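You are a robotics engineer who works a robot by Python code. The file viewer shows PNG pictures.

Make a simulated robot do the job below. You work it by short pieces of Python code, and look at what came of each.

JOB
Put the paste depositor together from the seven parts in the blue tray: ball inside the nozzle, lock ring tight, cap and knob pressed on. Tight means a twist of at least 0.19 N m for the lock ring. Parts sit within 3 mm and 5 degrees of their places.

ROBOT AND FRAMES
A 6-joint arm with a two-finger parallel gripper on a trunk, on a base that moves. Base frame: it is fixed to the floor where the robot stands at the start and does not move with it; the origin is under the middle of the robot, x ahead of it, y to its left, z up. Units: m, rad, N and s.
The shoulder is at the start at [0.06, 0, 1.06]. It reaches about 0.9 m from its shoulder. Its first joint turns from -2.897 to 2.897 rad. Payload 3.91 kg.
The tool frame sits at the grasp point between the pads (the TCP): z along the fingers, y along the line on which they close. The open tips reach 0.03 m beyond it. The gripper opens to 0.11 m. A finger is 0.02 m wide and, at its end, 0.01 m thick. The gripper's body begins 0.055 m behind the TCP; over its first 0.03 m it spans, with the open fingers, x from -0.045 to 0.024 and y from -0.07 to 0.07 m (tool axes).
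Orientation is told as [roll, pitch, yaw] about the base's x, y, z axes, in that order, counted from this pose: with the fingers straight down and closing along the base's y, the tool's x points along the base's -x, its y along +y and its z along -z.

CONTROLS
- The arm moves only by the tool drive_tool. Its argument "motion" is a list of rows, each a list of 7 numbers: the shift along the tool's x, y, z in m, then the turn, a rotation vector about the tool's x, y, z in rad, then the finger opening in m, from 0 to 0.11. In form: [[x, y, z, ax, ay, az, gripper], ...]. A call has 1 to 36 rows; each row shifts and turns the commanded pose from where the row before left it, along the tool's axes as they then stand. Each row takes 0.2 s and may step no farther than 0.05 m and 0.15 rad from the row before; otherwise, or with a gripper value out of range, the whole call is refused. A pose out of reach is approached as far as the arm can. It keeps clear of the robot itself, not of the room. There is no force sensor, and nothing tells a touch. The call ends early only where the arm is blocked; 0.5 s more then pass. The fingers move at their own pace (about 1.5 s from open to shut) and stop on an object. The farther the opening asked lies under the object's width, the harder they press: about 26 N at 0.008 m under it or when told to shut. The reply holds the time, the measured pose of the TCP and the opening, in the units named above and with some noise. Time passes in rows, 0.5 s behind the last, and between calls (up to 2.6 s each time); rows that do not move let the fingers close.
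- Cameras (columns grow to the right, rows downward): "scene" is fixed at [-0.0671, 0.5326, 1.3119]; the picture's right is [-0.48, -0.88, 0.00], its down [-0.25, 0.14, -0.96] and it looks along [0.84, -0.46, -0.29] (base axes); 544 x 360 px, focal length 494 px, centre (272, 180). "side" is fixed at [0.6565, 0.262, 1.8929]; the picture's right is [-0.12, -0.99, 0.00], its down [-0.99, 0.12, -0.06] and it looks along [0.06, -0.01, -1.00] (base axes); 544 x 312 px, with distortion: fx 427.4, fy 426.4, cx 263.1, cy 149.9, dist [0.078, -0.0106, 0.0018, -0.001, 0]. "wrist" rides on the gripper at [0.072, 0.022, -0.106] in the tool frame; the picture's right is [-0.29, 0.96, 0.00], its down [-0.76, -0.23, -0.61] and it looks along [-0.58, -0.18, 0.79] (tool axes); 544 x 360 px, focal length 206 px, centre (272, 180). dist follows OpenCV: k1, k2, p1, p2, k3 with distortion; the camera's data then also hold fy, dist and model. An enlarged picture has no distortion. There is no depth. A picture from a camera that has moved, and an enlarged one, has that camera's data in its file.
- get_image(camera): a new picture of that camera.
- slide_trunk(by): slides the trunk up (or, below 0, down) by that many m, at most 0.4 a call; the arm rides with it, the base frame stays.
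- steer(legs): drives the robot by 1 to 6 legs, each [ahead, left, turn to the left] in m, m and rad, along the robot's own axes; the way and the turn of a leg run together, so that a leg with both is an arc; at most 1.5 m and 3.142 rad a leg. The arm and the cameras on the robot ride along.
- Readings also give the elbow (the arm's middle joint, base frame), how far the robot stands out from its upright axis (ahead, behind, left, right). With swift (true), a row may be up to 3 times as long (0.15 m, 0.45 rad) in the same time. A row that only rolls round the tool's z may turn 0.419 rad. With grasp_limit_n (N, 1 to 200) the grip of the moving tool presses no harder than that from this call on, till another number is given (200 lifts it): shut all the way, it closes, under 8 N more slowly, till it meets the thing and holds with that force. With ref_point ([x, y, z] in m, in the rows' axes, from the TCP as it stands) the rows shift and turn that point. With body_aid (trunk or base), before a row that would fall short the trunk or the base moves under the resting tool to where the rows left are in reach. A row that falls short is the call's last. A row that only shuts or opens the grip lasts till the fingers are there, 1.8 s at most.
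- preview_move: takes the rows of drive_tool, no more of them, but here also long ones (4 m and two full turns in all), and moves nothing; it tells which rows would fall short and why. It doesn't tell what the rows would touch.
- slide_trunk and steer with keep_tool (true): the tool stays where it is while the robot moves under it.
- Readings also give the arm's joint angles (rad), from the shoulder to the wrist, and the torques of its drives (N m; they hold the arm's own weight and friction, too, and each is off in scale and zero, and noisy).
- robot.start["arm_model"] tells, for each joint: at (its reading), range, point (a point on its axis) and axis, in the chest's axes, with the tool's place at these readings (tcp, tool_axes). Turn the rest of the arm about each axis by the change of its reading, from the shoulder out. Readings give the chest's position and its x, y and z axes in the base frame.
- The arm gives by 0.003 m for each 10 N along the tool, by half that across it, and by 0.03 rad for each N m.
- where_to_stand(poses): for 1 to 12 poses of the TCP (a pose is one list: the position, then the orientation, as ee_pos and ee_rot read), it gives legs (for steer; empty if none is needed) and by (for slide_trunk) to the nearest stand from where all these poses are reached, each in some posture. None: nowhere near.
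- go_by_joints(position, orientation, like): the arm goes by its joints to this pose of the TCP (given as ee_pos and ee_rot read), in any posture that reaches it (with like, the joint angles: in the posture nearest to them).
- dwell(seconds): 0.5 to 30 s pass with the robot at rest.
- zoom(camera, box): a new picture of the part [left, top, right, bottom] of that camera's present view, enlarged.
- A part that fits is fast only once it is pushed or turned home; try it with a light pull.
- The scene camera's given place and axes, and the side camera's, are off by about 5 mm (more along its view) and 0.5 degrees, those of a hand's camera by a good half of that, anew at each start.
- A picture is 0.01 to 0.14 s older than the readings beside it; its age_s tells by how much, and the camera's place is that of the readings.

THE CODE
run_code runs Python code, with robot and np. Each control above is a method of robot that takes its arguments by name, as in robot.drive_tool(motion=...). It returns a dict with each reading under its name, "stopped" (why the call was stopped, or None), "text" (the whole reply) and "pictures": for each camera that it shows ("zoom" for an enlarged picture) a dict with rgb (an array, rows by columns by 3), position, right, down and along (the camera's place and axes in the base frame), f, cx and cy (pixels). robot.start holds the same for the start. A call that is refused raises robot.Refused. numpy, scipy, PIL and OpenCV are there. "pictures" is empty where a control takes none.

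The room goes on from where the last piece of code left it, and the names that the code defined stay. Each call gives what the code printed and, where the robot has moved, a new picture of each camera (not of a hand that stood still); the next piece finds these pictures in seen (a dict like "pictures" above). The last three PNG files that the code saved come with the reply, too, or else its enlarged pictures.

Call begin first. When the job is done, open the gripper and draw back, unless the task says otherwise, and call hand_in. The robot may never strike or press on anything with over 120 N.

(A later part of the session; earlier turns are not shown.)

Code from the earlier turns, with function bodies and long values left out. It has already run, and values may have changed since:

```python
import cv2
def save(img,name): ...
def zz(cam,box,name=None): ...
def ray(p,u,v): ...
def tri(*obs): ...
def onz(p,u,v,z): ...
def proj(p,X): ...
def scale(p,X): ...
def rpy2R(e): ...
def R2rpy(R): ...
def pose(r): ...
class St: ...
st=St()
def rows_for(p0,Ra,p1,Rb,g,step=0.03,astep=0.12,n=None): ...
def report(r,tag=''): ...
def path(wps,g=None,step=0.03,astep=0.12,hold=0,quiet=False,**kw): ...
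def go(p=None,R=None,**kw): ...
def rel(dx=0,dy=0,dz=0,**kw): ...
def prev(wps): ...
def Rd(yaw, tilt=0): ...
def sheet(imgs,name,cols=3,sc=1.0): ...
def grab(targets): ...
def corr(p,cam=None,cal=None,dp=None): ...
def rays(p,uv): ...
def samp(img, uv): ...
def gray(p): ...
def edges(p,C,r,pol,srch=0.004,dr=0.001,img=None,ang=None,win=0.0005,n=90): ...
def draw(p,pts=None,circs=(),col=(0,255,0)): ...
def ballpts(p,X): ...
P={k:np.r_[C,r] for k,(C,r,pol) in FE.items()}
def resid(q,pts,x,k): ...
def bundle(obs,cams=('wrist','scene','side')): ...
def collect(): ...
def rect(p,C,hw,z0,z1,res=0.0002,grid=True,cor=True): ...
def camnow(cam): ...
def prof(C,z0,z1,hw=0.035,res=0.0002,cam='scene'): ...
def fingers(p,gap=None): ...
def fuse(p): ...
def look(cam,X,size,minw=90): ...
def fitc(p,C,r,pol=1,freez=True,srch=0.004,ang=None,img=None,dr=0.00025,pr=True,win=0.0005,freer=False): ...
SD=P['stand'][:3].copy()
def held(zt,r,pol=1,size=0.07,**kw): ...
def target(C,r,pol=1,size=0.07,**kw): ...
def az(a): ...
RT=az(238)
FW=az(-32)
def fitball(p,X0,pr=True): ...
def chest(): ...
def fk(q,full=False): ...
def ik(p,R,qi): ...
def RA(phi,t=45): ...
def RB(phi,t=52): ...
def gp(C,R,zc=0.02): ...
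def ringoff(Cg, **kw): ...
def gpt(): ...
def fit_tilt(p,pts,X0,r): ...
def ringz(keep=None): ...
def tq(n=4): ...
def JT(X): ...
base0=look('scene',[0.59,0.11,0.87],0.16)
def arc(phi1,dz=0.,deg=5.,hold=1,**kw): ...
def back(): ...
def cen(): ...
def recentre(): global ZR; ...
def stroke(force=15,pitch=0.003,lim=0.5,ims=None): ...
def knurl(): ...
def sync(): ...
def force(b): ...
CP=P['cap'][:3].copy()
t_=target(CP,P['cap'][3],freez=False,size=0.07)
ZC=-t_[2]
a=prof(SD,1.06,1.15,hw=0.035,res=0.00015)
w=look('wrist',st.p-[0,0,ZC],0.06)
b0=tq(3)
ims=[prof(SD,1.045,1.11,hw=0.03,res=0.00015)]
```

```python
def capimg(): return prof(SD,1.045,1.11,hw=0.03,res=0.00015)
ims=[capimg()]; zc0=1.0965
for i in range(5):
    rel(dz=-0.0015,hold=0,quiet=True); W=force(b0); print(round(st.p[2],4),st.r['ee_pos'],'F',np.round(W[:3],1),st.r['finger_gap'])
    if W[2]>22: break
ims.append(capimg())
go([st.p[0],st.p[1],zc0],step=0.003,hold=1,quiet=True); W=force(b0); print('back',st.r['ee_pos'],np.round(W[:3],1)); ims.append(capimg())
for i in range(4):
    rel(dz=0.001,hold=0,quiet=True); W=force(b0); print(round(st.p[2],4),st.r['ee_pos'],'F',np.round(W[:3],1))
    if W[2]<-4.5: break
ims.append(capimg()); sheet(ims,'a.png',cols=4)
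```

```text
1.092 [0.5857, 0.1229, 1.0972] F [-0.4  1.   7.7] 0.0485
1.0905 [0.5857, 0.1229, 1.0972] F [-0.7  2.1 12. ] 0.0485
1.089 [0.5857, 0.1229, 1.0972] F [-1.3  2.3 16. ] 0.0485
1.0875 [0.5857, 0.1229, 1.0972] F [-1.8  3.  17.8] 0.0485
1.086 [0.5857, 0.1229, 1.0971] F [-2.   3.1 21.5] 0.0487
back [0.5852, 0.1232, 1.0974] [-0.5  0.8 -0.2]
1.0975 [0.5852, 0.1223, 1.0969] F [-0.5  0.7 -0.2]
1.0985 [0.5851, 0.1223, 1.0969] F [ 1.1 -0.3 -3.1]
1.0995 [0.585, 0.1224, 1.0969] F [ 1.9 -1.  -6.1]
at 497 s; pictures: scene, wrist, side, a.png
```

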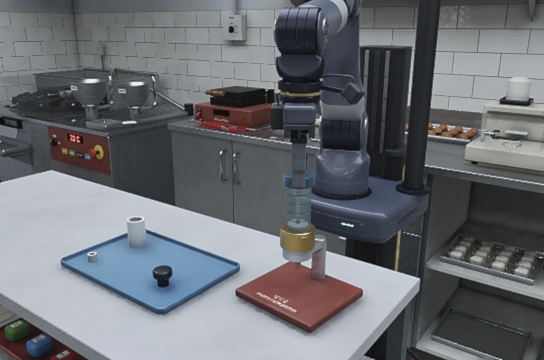

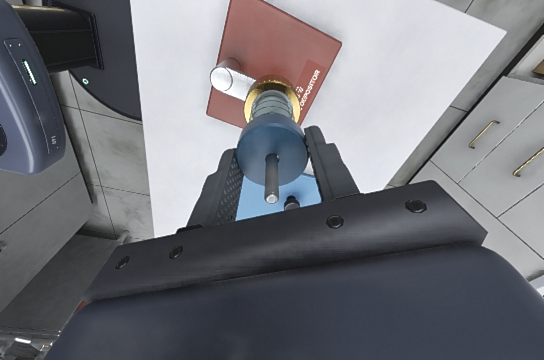

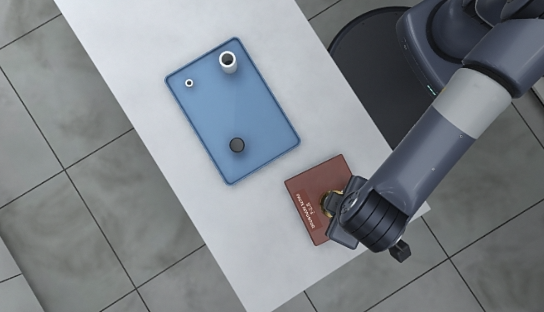

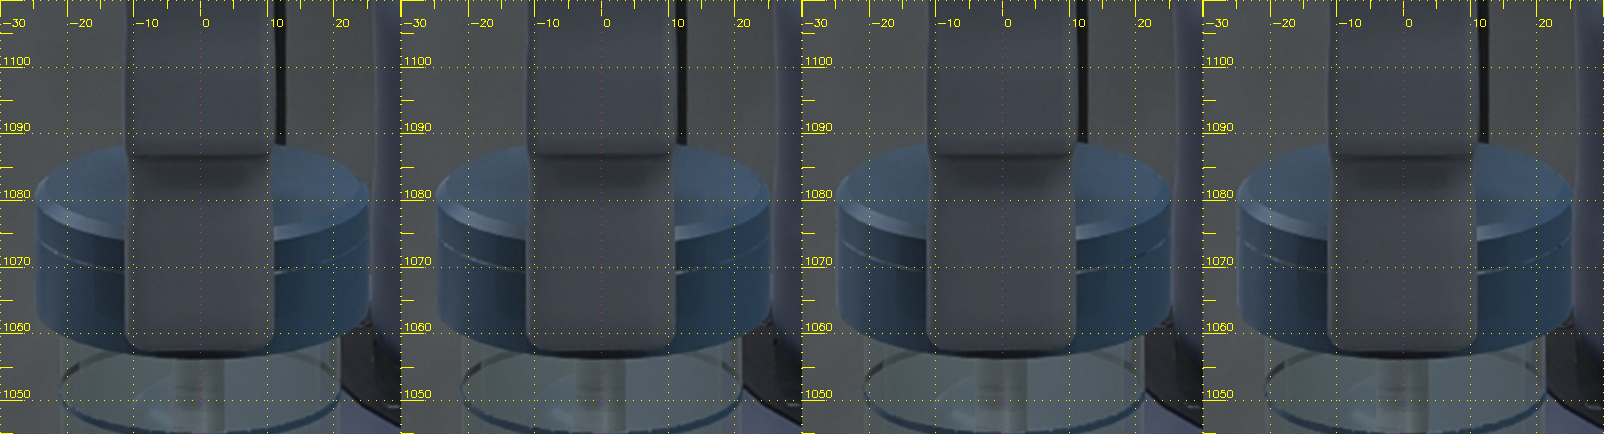

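```python
go([st.p[0],st.p[1],zc0],hold=1,quiet=True)
go(g=0.066,hold=1,quiet=True)
rel(dz=0.08,step=0.015,quiet=True)
a=prof(SD,1.04,1.14,hw=0.03,res=0.00015)
KN=np.array([0.7407,0.3163,0.886])
go([KN[0],KN[1],1.16],Rd(75),g=0.052,quiet=True); sync()
go([KN[0],KN[1],0.935],Rd(75),step=0.025,hold=2)
w=look('wrist',KN,0.06)
X=fitc(w,KN-[0,0,0.003],0.018,pol=1,freez=False,ang=np.arange(75-80,75+81,3.),freer=True,dr=0.0005)
sheet([a,draw(corr(w),w['pts'],[(np.r_[X[:2],0.873],0.018)]),prof(KN,0.845,0.93,hw=0.03,res=0.00015)],'a.png')
```

```text
pos [0.7414 0.3144 0.9363] rpy [-0.002, -0.004, 1.31] gap 0.0524 err mm [ 0.7 -1.9  1.3] mrad [ 3. -3.  1.] tq [0.93, -21.07, -0.48, -5.72, -0.07, 0.05, 0.26] 
wrist world [741.72 317.36 883.  ] rel [  0.65   1.89 -53.48] tool [-1.79 -0.04 53.49] r 17.84 score 25.0 54 rms 0.045
at 505 s; pictures: scene, wrist, side, a.png
```

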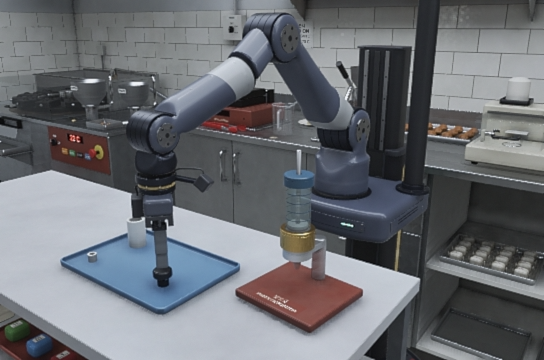

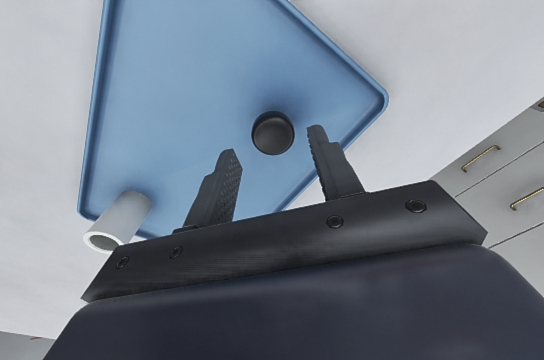

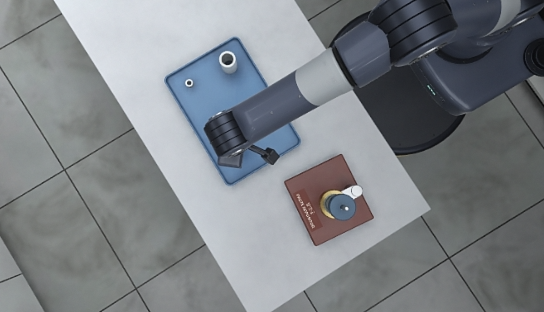

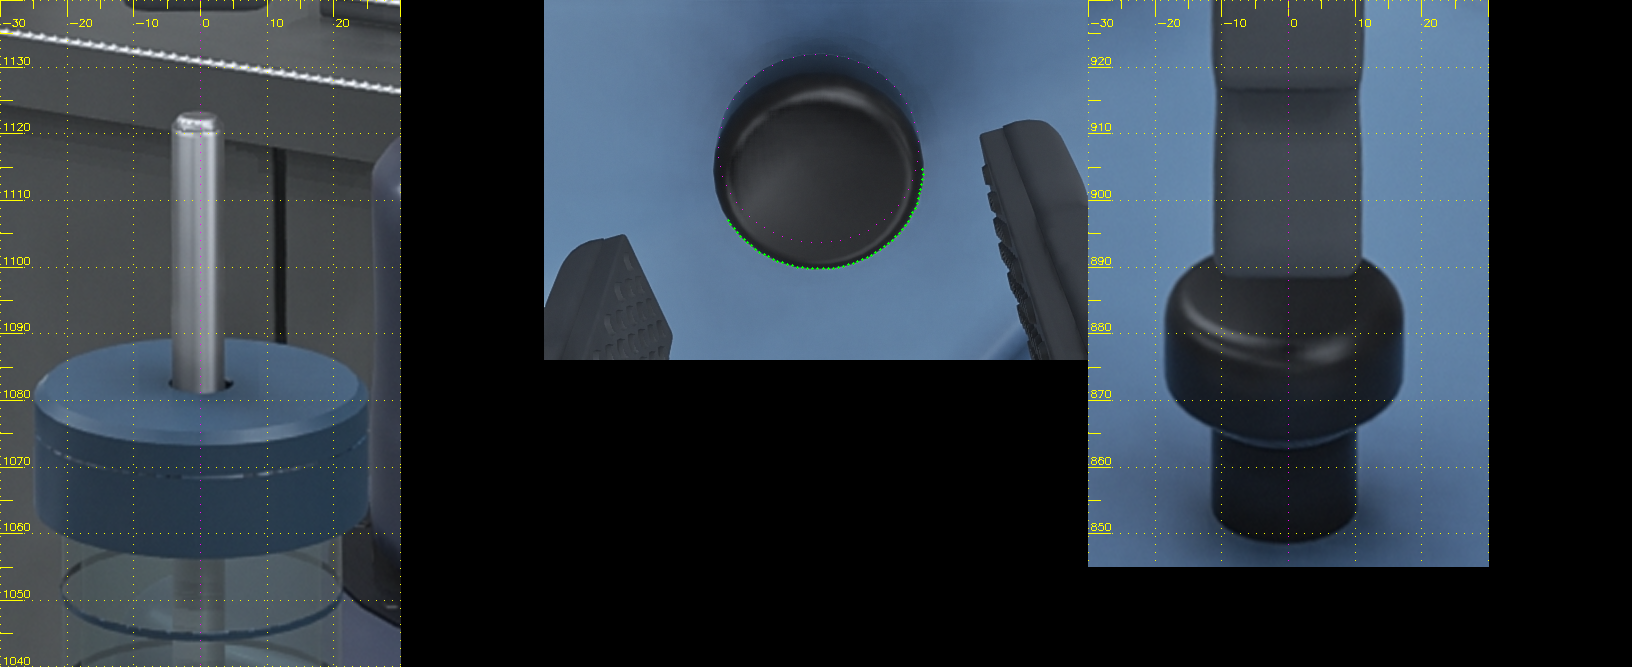

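```python
go(st.p+st.R@np.array([-0.0006,0,0])+[0,0,-0.038],step=0.01,hold=2)
a=prof(KN,0.845,0.93,hw=0.03,res=0.00015)
go(g=0.0,hold=3)
b=prof(KN,0.845,0.93,hw=0.03,res=0.00015)
rel(dz=0.02,step=0.005,quiet=True); go([st.p[0],st.p[1],1.195],step=0.03,quiet=True)
go([SD[0],SD[1],1.195],Rd(58),step=0.025,quiet=True)
go([SD[0],SD[1],1.176],step=0.01,hold=2)
c=prof(SD,1.07,1.18,hw=0.03,res=0.00015)
w=look('wrist',st.p-[0,0,0.04],0.085)
sheet([a,b,c],'a.png'); save(cv2.resize(w['rgb'],None,fx=2,fy=2),'b.png')
```

```text
pos [0.741  0.3162 0.8997] rpy [-0.002, -0.004, 1.31] gap 0.0524 err mm [ 0.1 -0.7  2.7] mrad [ 3. -3.  1.] tq [0.79, -21.55, -0.55, -5.52, -0.1, 0.01, 0.24] 
 pos [0.7409 0.3157 0.9001] rpy [-0.003, -0.002, 1.31] gap 0.0342 err mm [ 0.  -1.2  3.1] mrad [ 1. -3.  1.] tq [0.7, -21.15, -0.63, -5.66, -0.08, 0.05, 0.23] 
 pos [0.5842 0.1231 1.1767] rpy [-0.003, -0.002, 1.014] gap 0.0342 err mm [-0.7 -0.3  0.7] mrad [ 0. -4.  2.] tq [0.67, -15.94, -0.47, -6.77, -0.09, 0.0, 0.26]
at 516 s; pictures: scene, wrist, side, a.png, b.png
```

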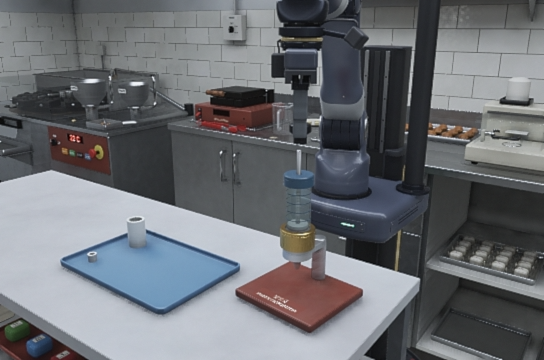

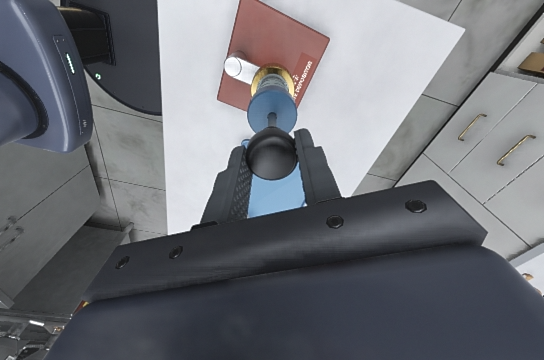

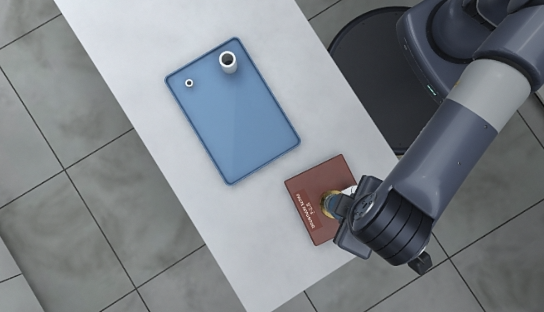

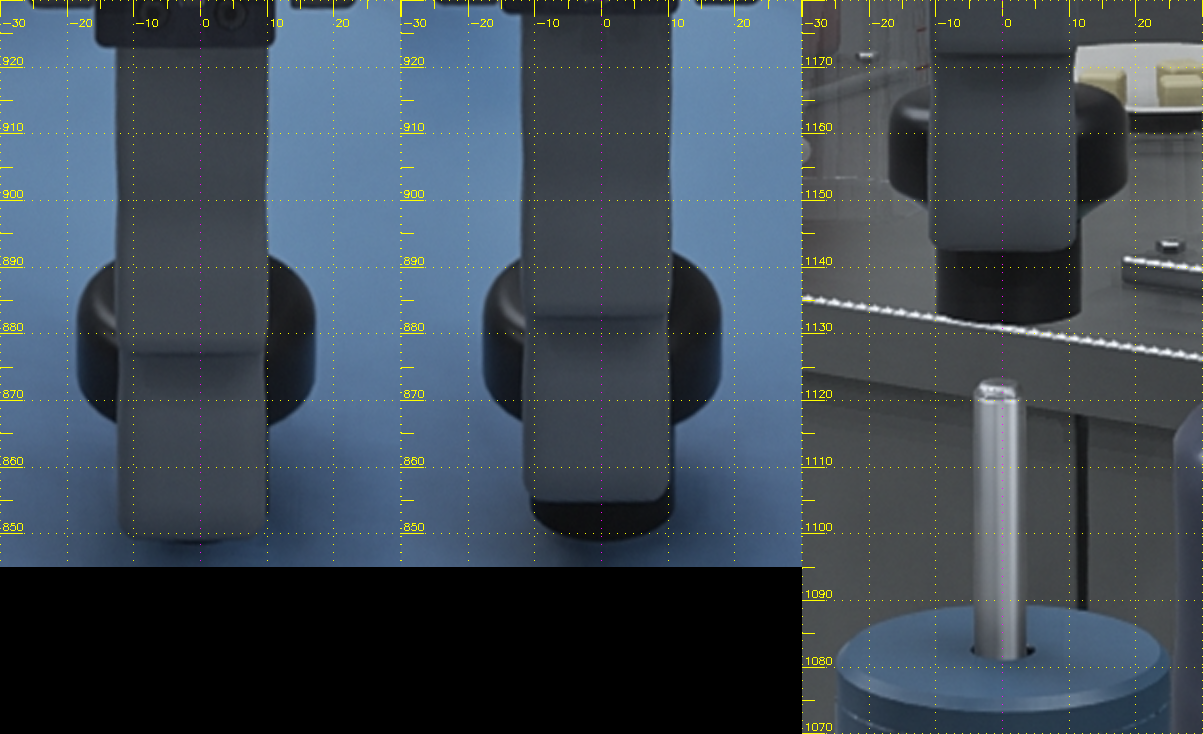

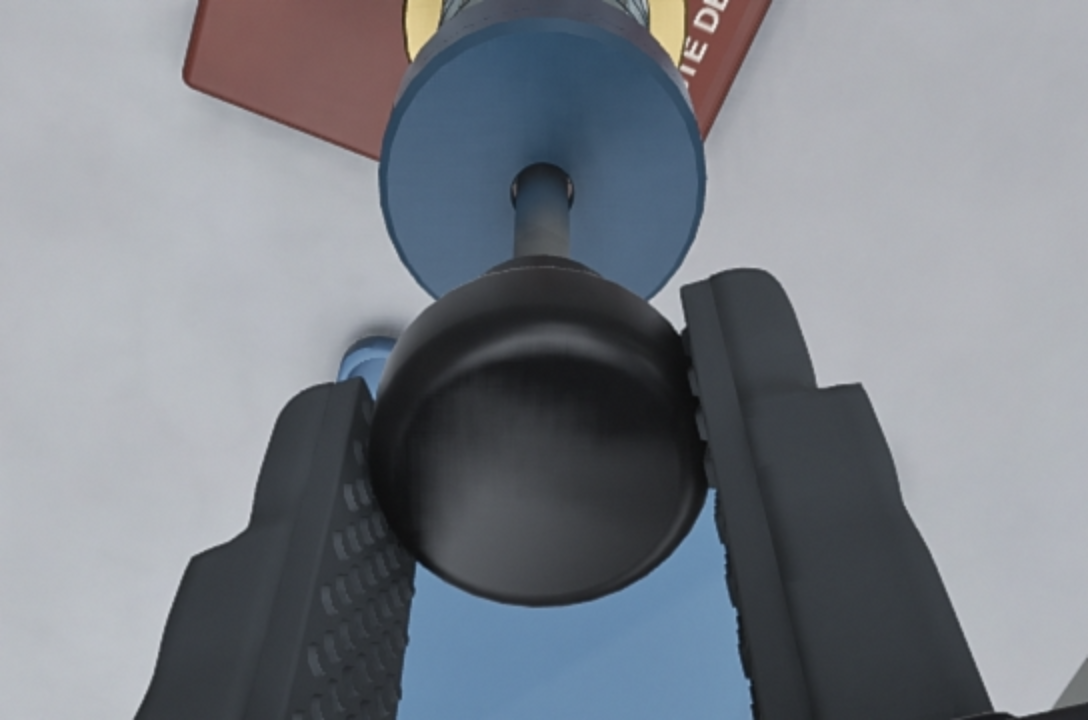

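```python
go(st.p-RT*0.0012+[0,0,-0.008],step=0.004,hold=2)
c=prof(SD,1.10,1.165,hw=0.025,res=0.0001)
w=look('wrist',st.p-[0,0,0.05],0.05)
save(c,'a.png'); save(cv2.resize(np.clip(w['rgb']*1.6,0,255).astype(np.uint8),None,fx=2,fy=2),'b.png')
```

```text
pos [0.5851 0.1236 1.1677] rpy [-0.003, -0.002, 1.014] gap 0.0342 err mm [-0.4 -0.8 -0.3] mrad [ 0. -4.  2.] tq [0.86, -16.81, -0.56, -6.83, -0.07, 0.04, 0.21]
at 517 s; pictures: scene, wrist, side, a.png, b.png
```

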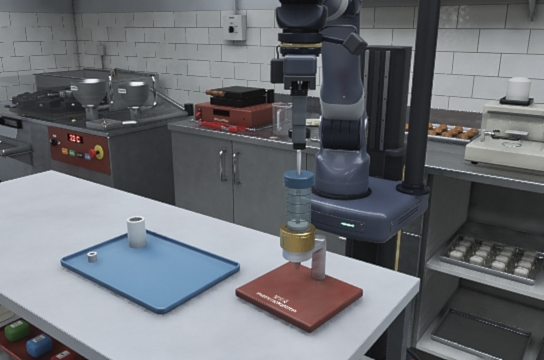

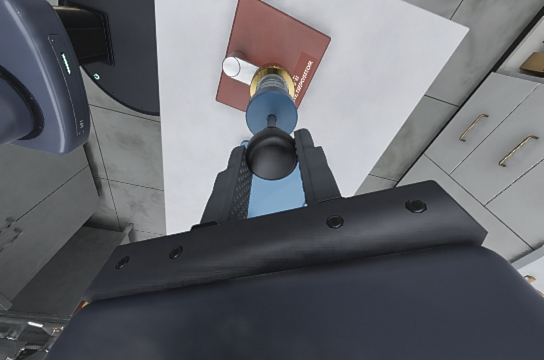

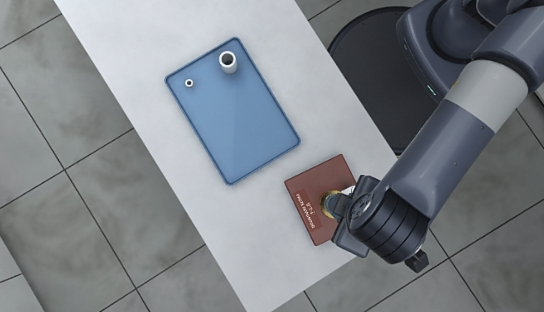

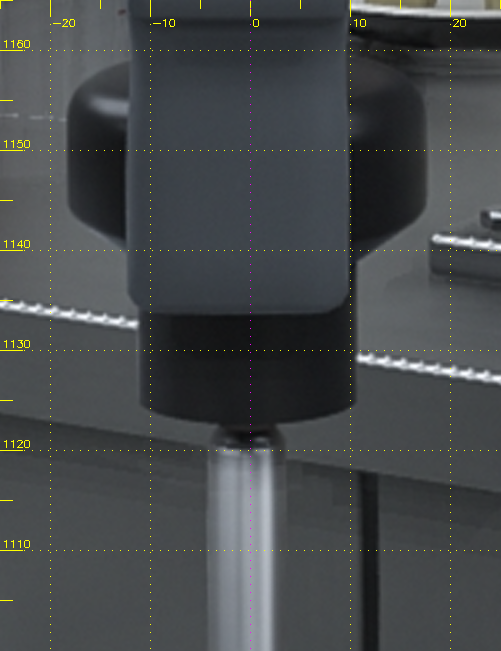

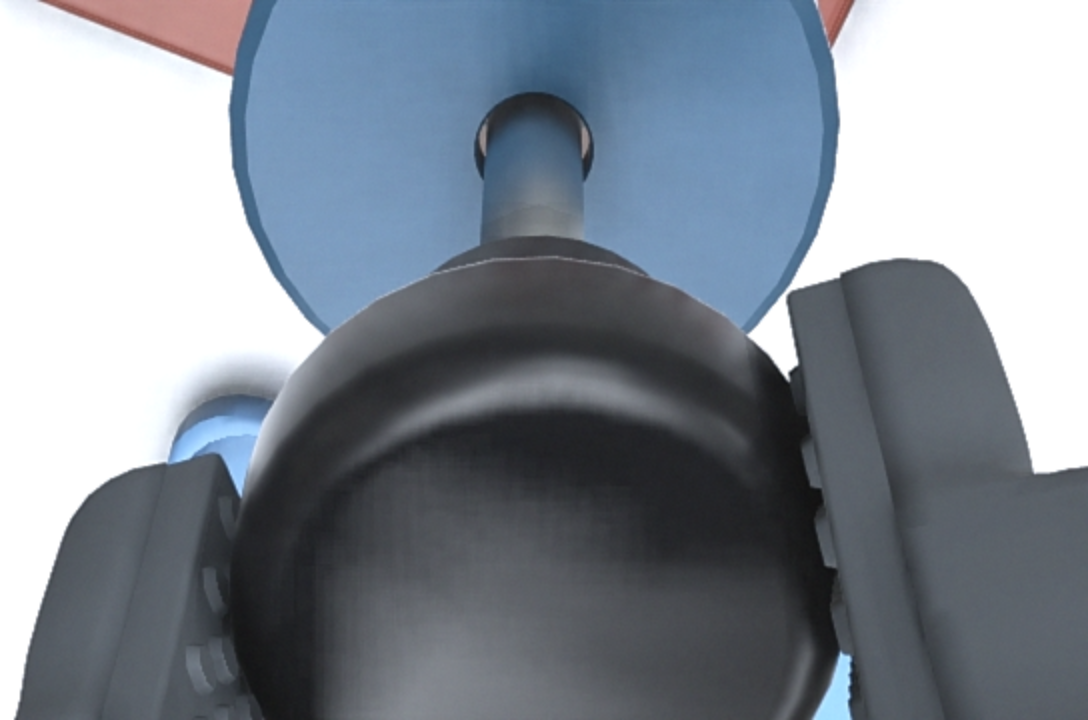

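```python
go(st.p+FW*0.0004+[0,0,-0.001],hold=1,quiet=True); b0=tq(3)
def knobimg(): return prof(SD,1.075,1.16,hw=0.025,res=0.00015)
ims=[knobimg()]
for i in range(16):
    rel(dz=-0.002,hold=0,quiet=True); W=force(b0); print(round(st.p[2],4),st.r['ee_pos'],'F',np.round(W[:3],1))
    if W[2]>5: break
ims.append(knobimg()); sheet(ims,'a.png')
```

```text
1.165 [0.5854, 0.1238, 1.1642] F [ 0.2 -0.  -0.3]
1.163 [0.5839, 0.1235, 1.1642] F [ 0.4 -0.7 -0.4]
1.161 [0.5858, 0.1231, 1.162] F [ 0.2 -0.1 -0.1]
1.159 [0.5862, 0.1229, 1.1584] F [ 0.2 -0.2 -0.1]
1.157 [0.5847, 0.1239, 1.1566] F [ 0.2  0.  -0.1]
1.155 [0.5859, 0.1248, 1.1555] F [ 0.2 -0.1 -0.2]
1.153 [0.5853, 0.1224, 1.1544] F [ 0.2 -0.3 -0.1]
1.151 [0.5864, 0.1235, 1.1517] F [-0.4  0.3  0.4]
1.149 [0.5864, 0.1236, 1.1519] F [0.5 0.3 4.2]
1.147 [0.5868, 0.1238, 1.1519] F [-0.2 -0.4  9.5]
at 534 s; pictures: scene, wrist, side, a.png
```

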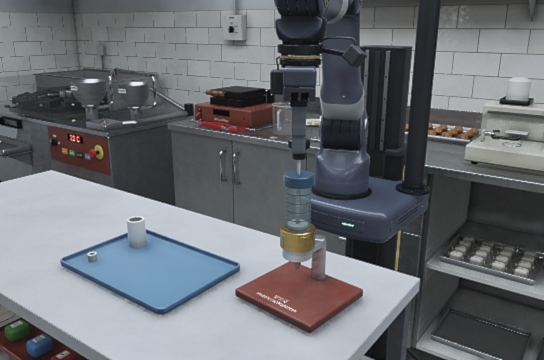

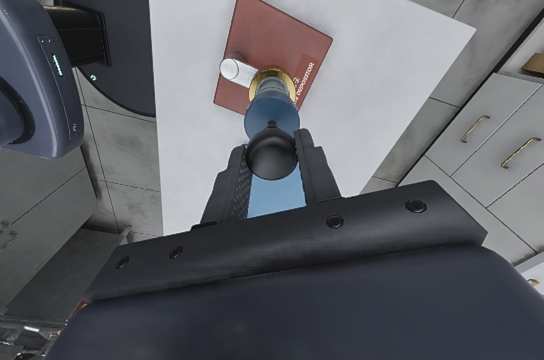

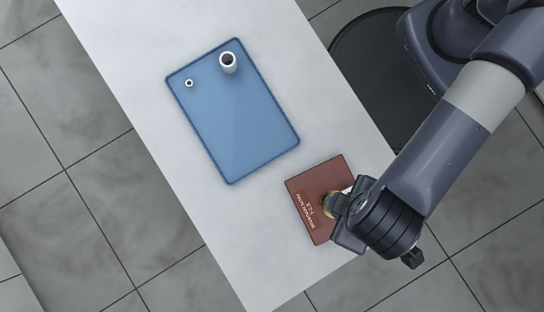

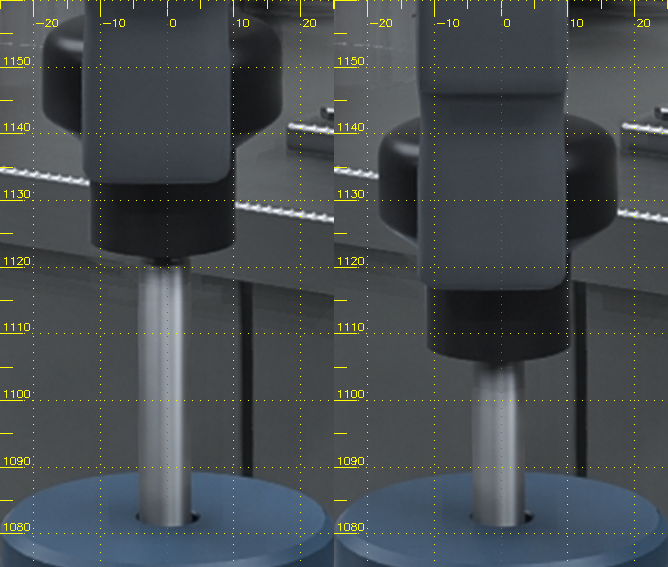

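```python
def tall(): return prof(SD,0.975,1.16,hw=0.03,res=0.00022)
for i in range(6):
    rel(dz=-0.0015,hold=0,quiet=True); W=force(b0); print(round(st.p[2],4),st.r['ee_pos'],'F',np.round(W[:3],1),st.r['finger_gap'])
    if W[2]>21: break
ims=[tall()]; zk=1.151
go([st.p[0],st.p[1],zk],step=0.003,hold=1,quiet=True); W=force(b0); print('back',st.r['ee_pos'],np.round(W[:3],1)); ims.append(tall())
rel(dz=0.006,step=0.002,hold=1); W=force(b0); print(np.round(W[:3],1)); ims.append(tall())
sheet(ims,'a.png')
```

```text
1.1455 [0.5868, 0.1237, 1.1518] F [-0.3  0.9 11.3] 0.0342
1.144 [0.5869, 0.1235, 1.1518] F [-0.5  1.8 15.4] 0.0342
1.1425 [0.5869, 0.1235, 1.1518] F [-1.   2.2 17.5] 0.0342
1.141 [0.5869, 0.1238, 1.1505] F [-2.   3.  21.4] 0.0342
back [0.5865, 0.124, 1.152] [-0.9  1.2  2.1]
 pos [0.5851 0.123  1.1568] rpy [0.0, -0.002, 1.014] gap 0.0342 err mm [-0.8 -1.2 -0.2] mrad [ 2. -1.  2.] tq [1.19, -16.93, -0.44, -6.74, -0.01, 0.02, 0.22] 
[ 0.5 -0.4 -0.7]
at 544 s; pictures: scene, wrist, side, a.png
```

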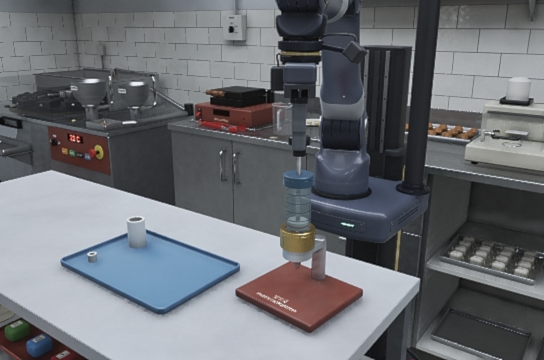

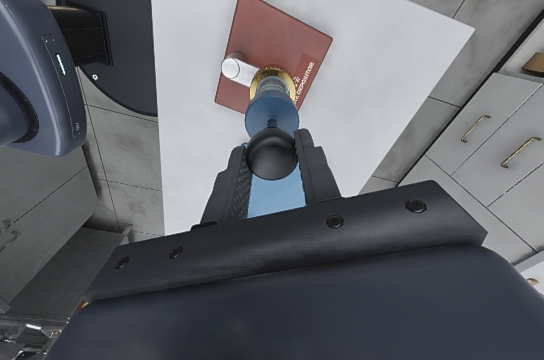

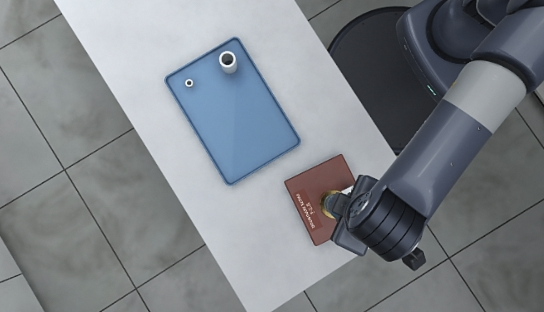

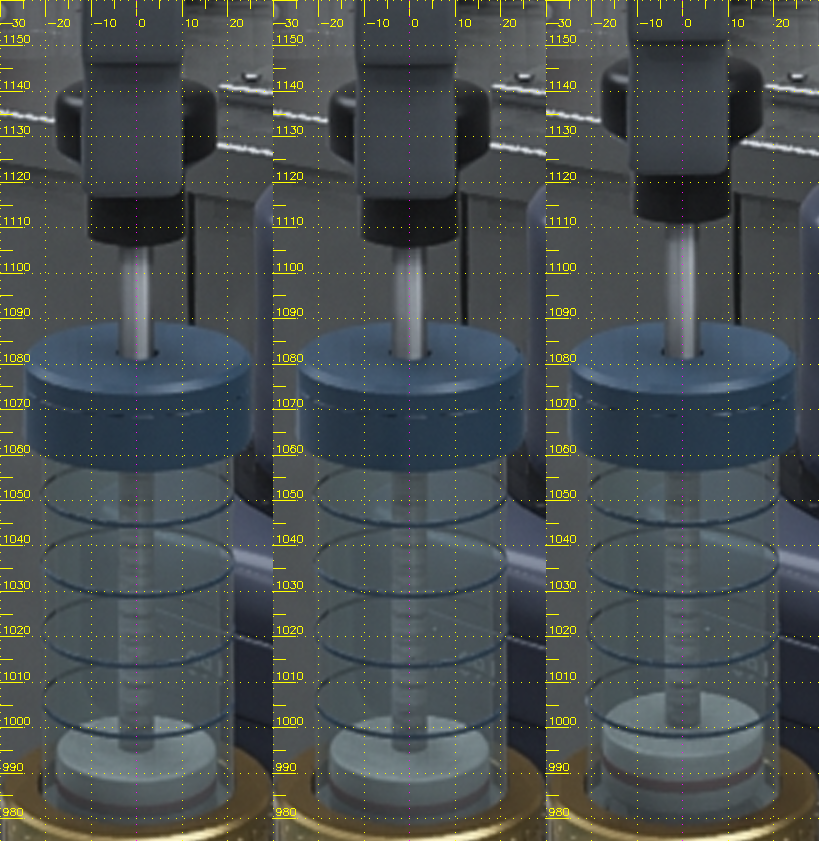

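```python
go([st.p[0],st.p[1],zk-0.001],step=0.002,hold=1,quiet=True); print(np.round(force(b0)[:3],1))
go([st.p[0],st.p[1],zk],hold=0,quiet=True)
go(g=0.07,hold=1,quiet=True)
rel(dz=0.07,step=0.015,quiet=True)
go([0.76,0.04,1.22],Rd(115),g=0.11,hold=2)
robot.dwell(seconds=2)
print('ring bottom',ringz())
a=prof(SD,0.88,1.155,hw=0.05,res=0.0003)
b=look('scene',[0.70,0.23,0.97],0.36); c=look('side',[0.70,0.23,0.9],0.45)
save(a,'a.png'); sheet([b,c],'b.png',sc=1.4)
base2=look('scene',[0.59,0.11,0.87],0.16)
m=np.s_[170:,:]; print('stand shift px',cv2.phaseCorrelate(gray(base0)[m],gray(base2)[m]))
print('piston/knob side view',onz(corr(c),*proj(corr(c),[SD[0],SD[1],1.14])[0],1.14))
```

```text
[0.2 0.2 2.6]
 pos [0.7591 0.0385 1.2195] rpy [-0.003, 0.0, 2.006] gap 0.11 err mm [-0.9 -1.5 -0.5] mrad [ 1. -3. -1.] tq [0.59, -7.63, -0.59, -7.04, -0.2, 0.18, 0.27] 
ring bottom 954.46
stand shift px ((-0.4429027721367902, -0.3408984207717509), 1.0204341492090645)
piston/knob side view [0.5849 0.1234 1.14  ]
at 553 s; pictures: scene, wrist, side, a.png, b.png
```

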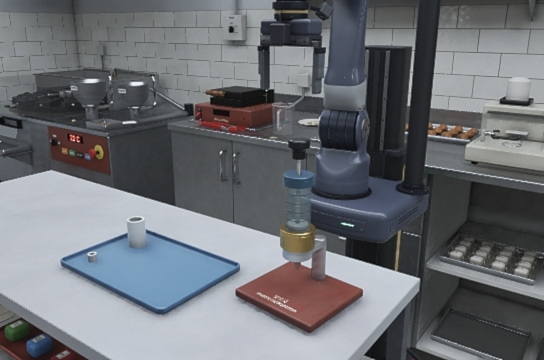

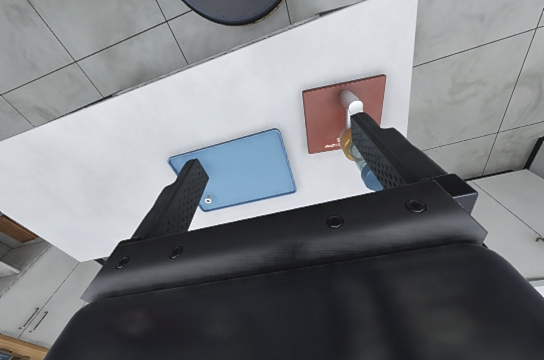

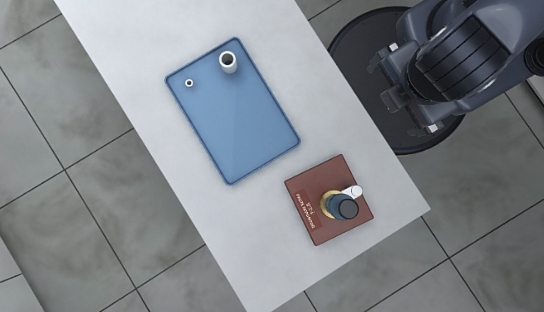

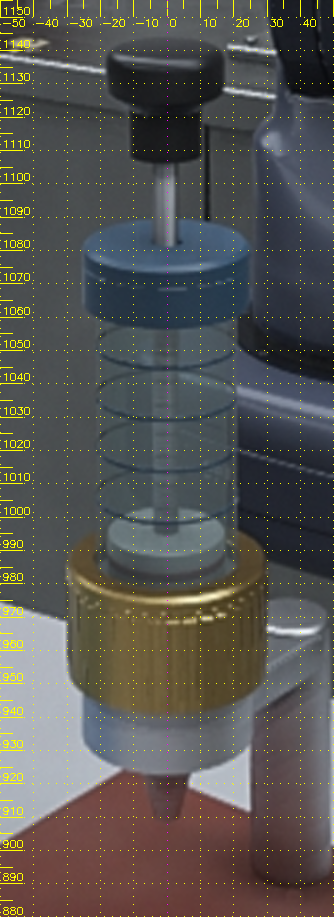

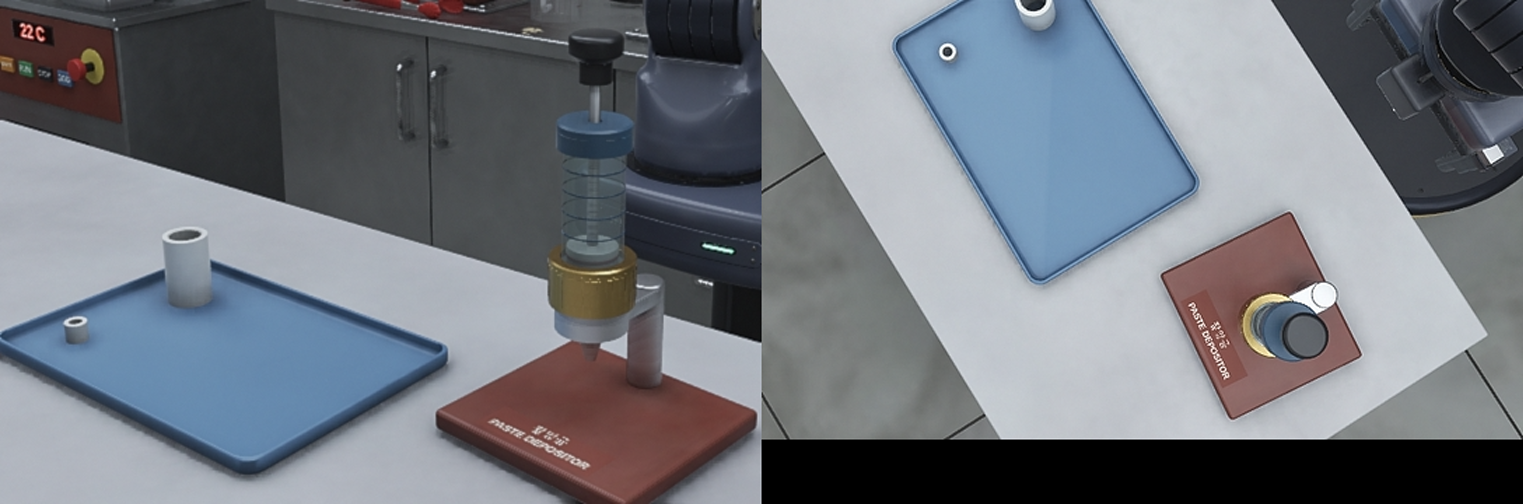

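Request:
hand_in()

```text
Handed in.
```

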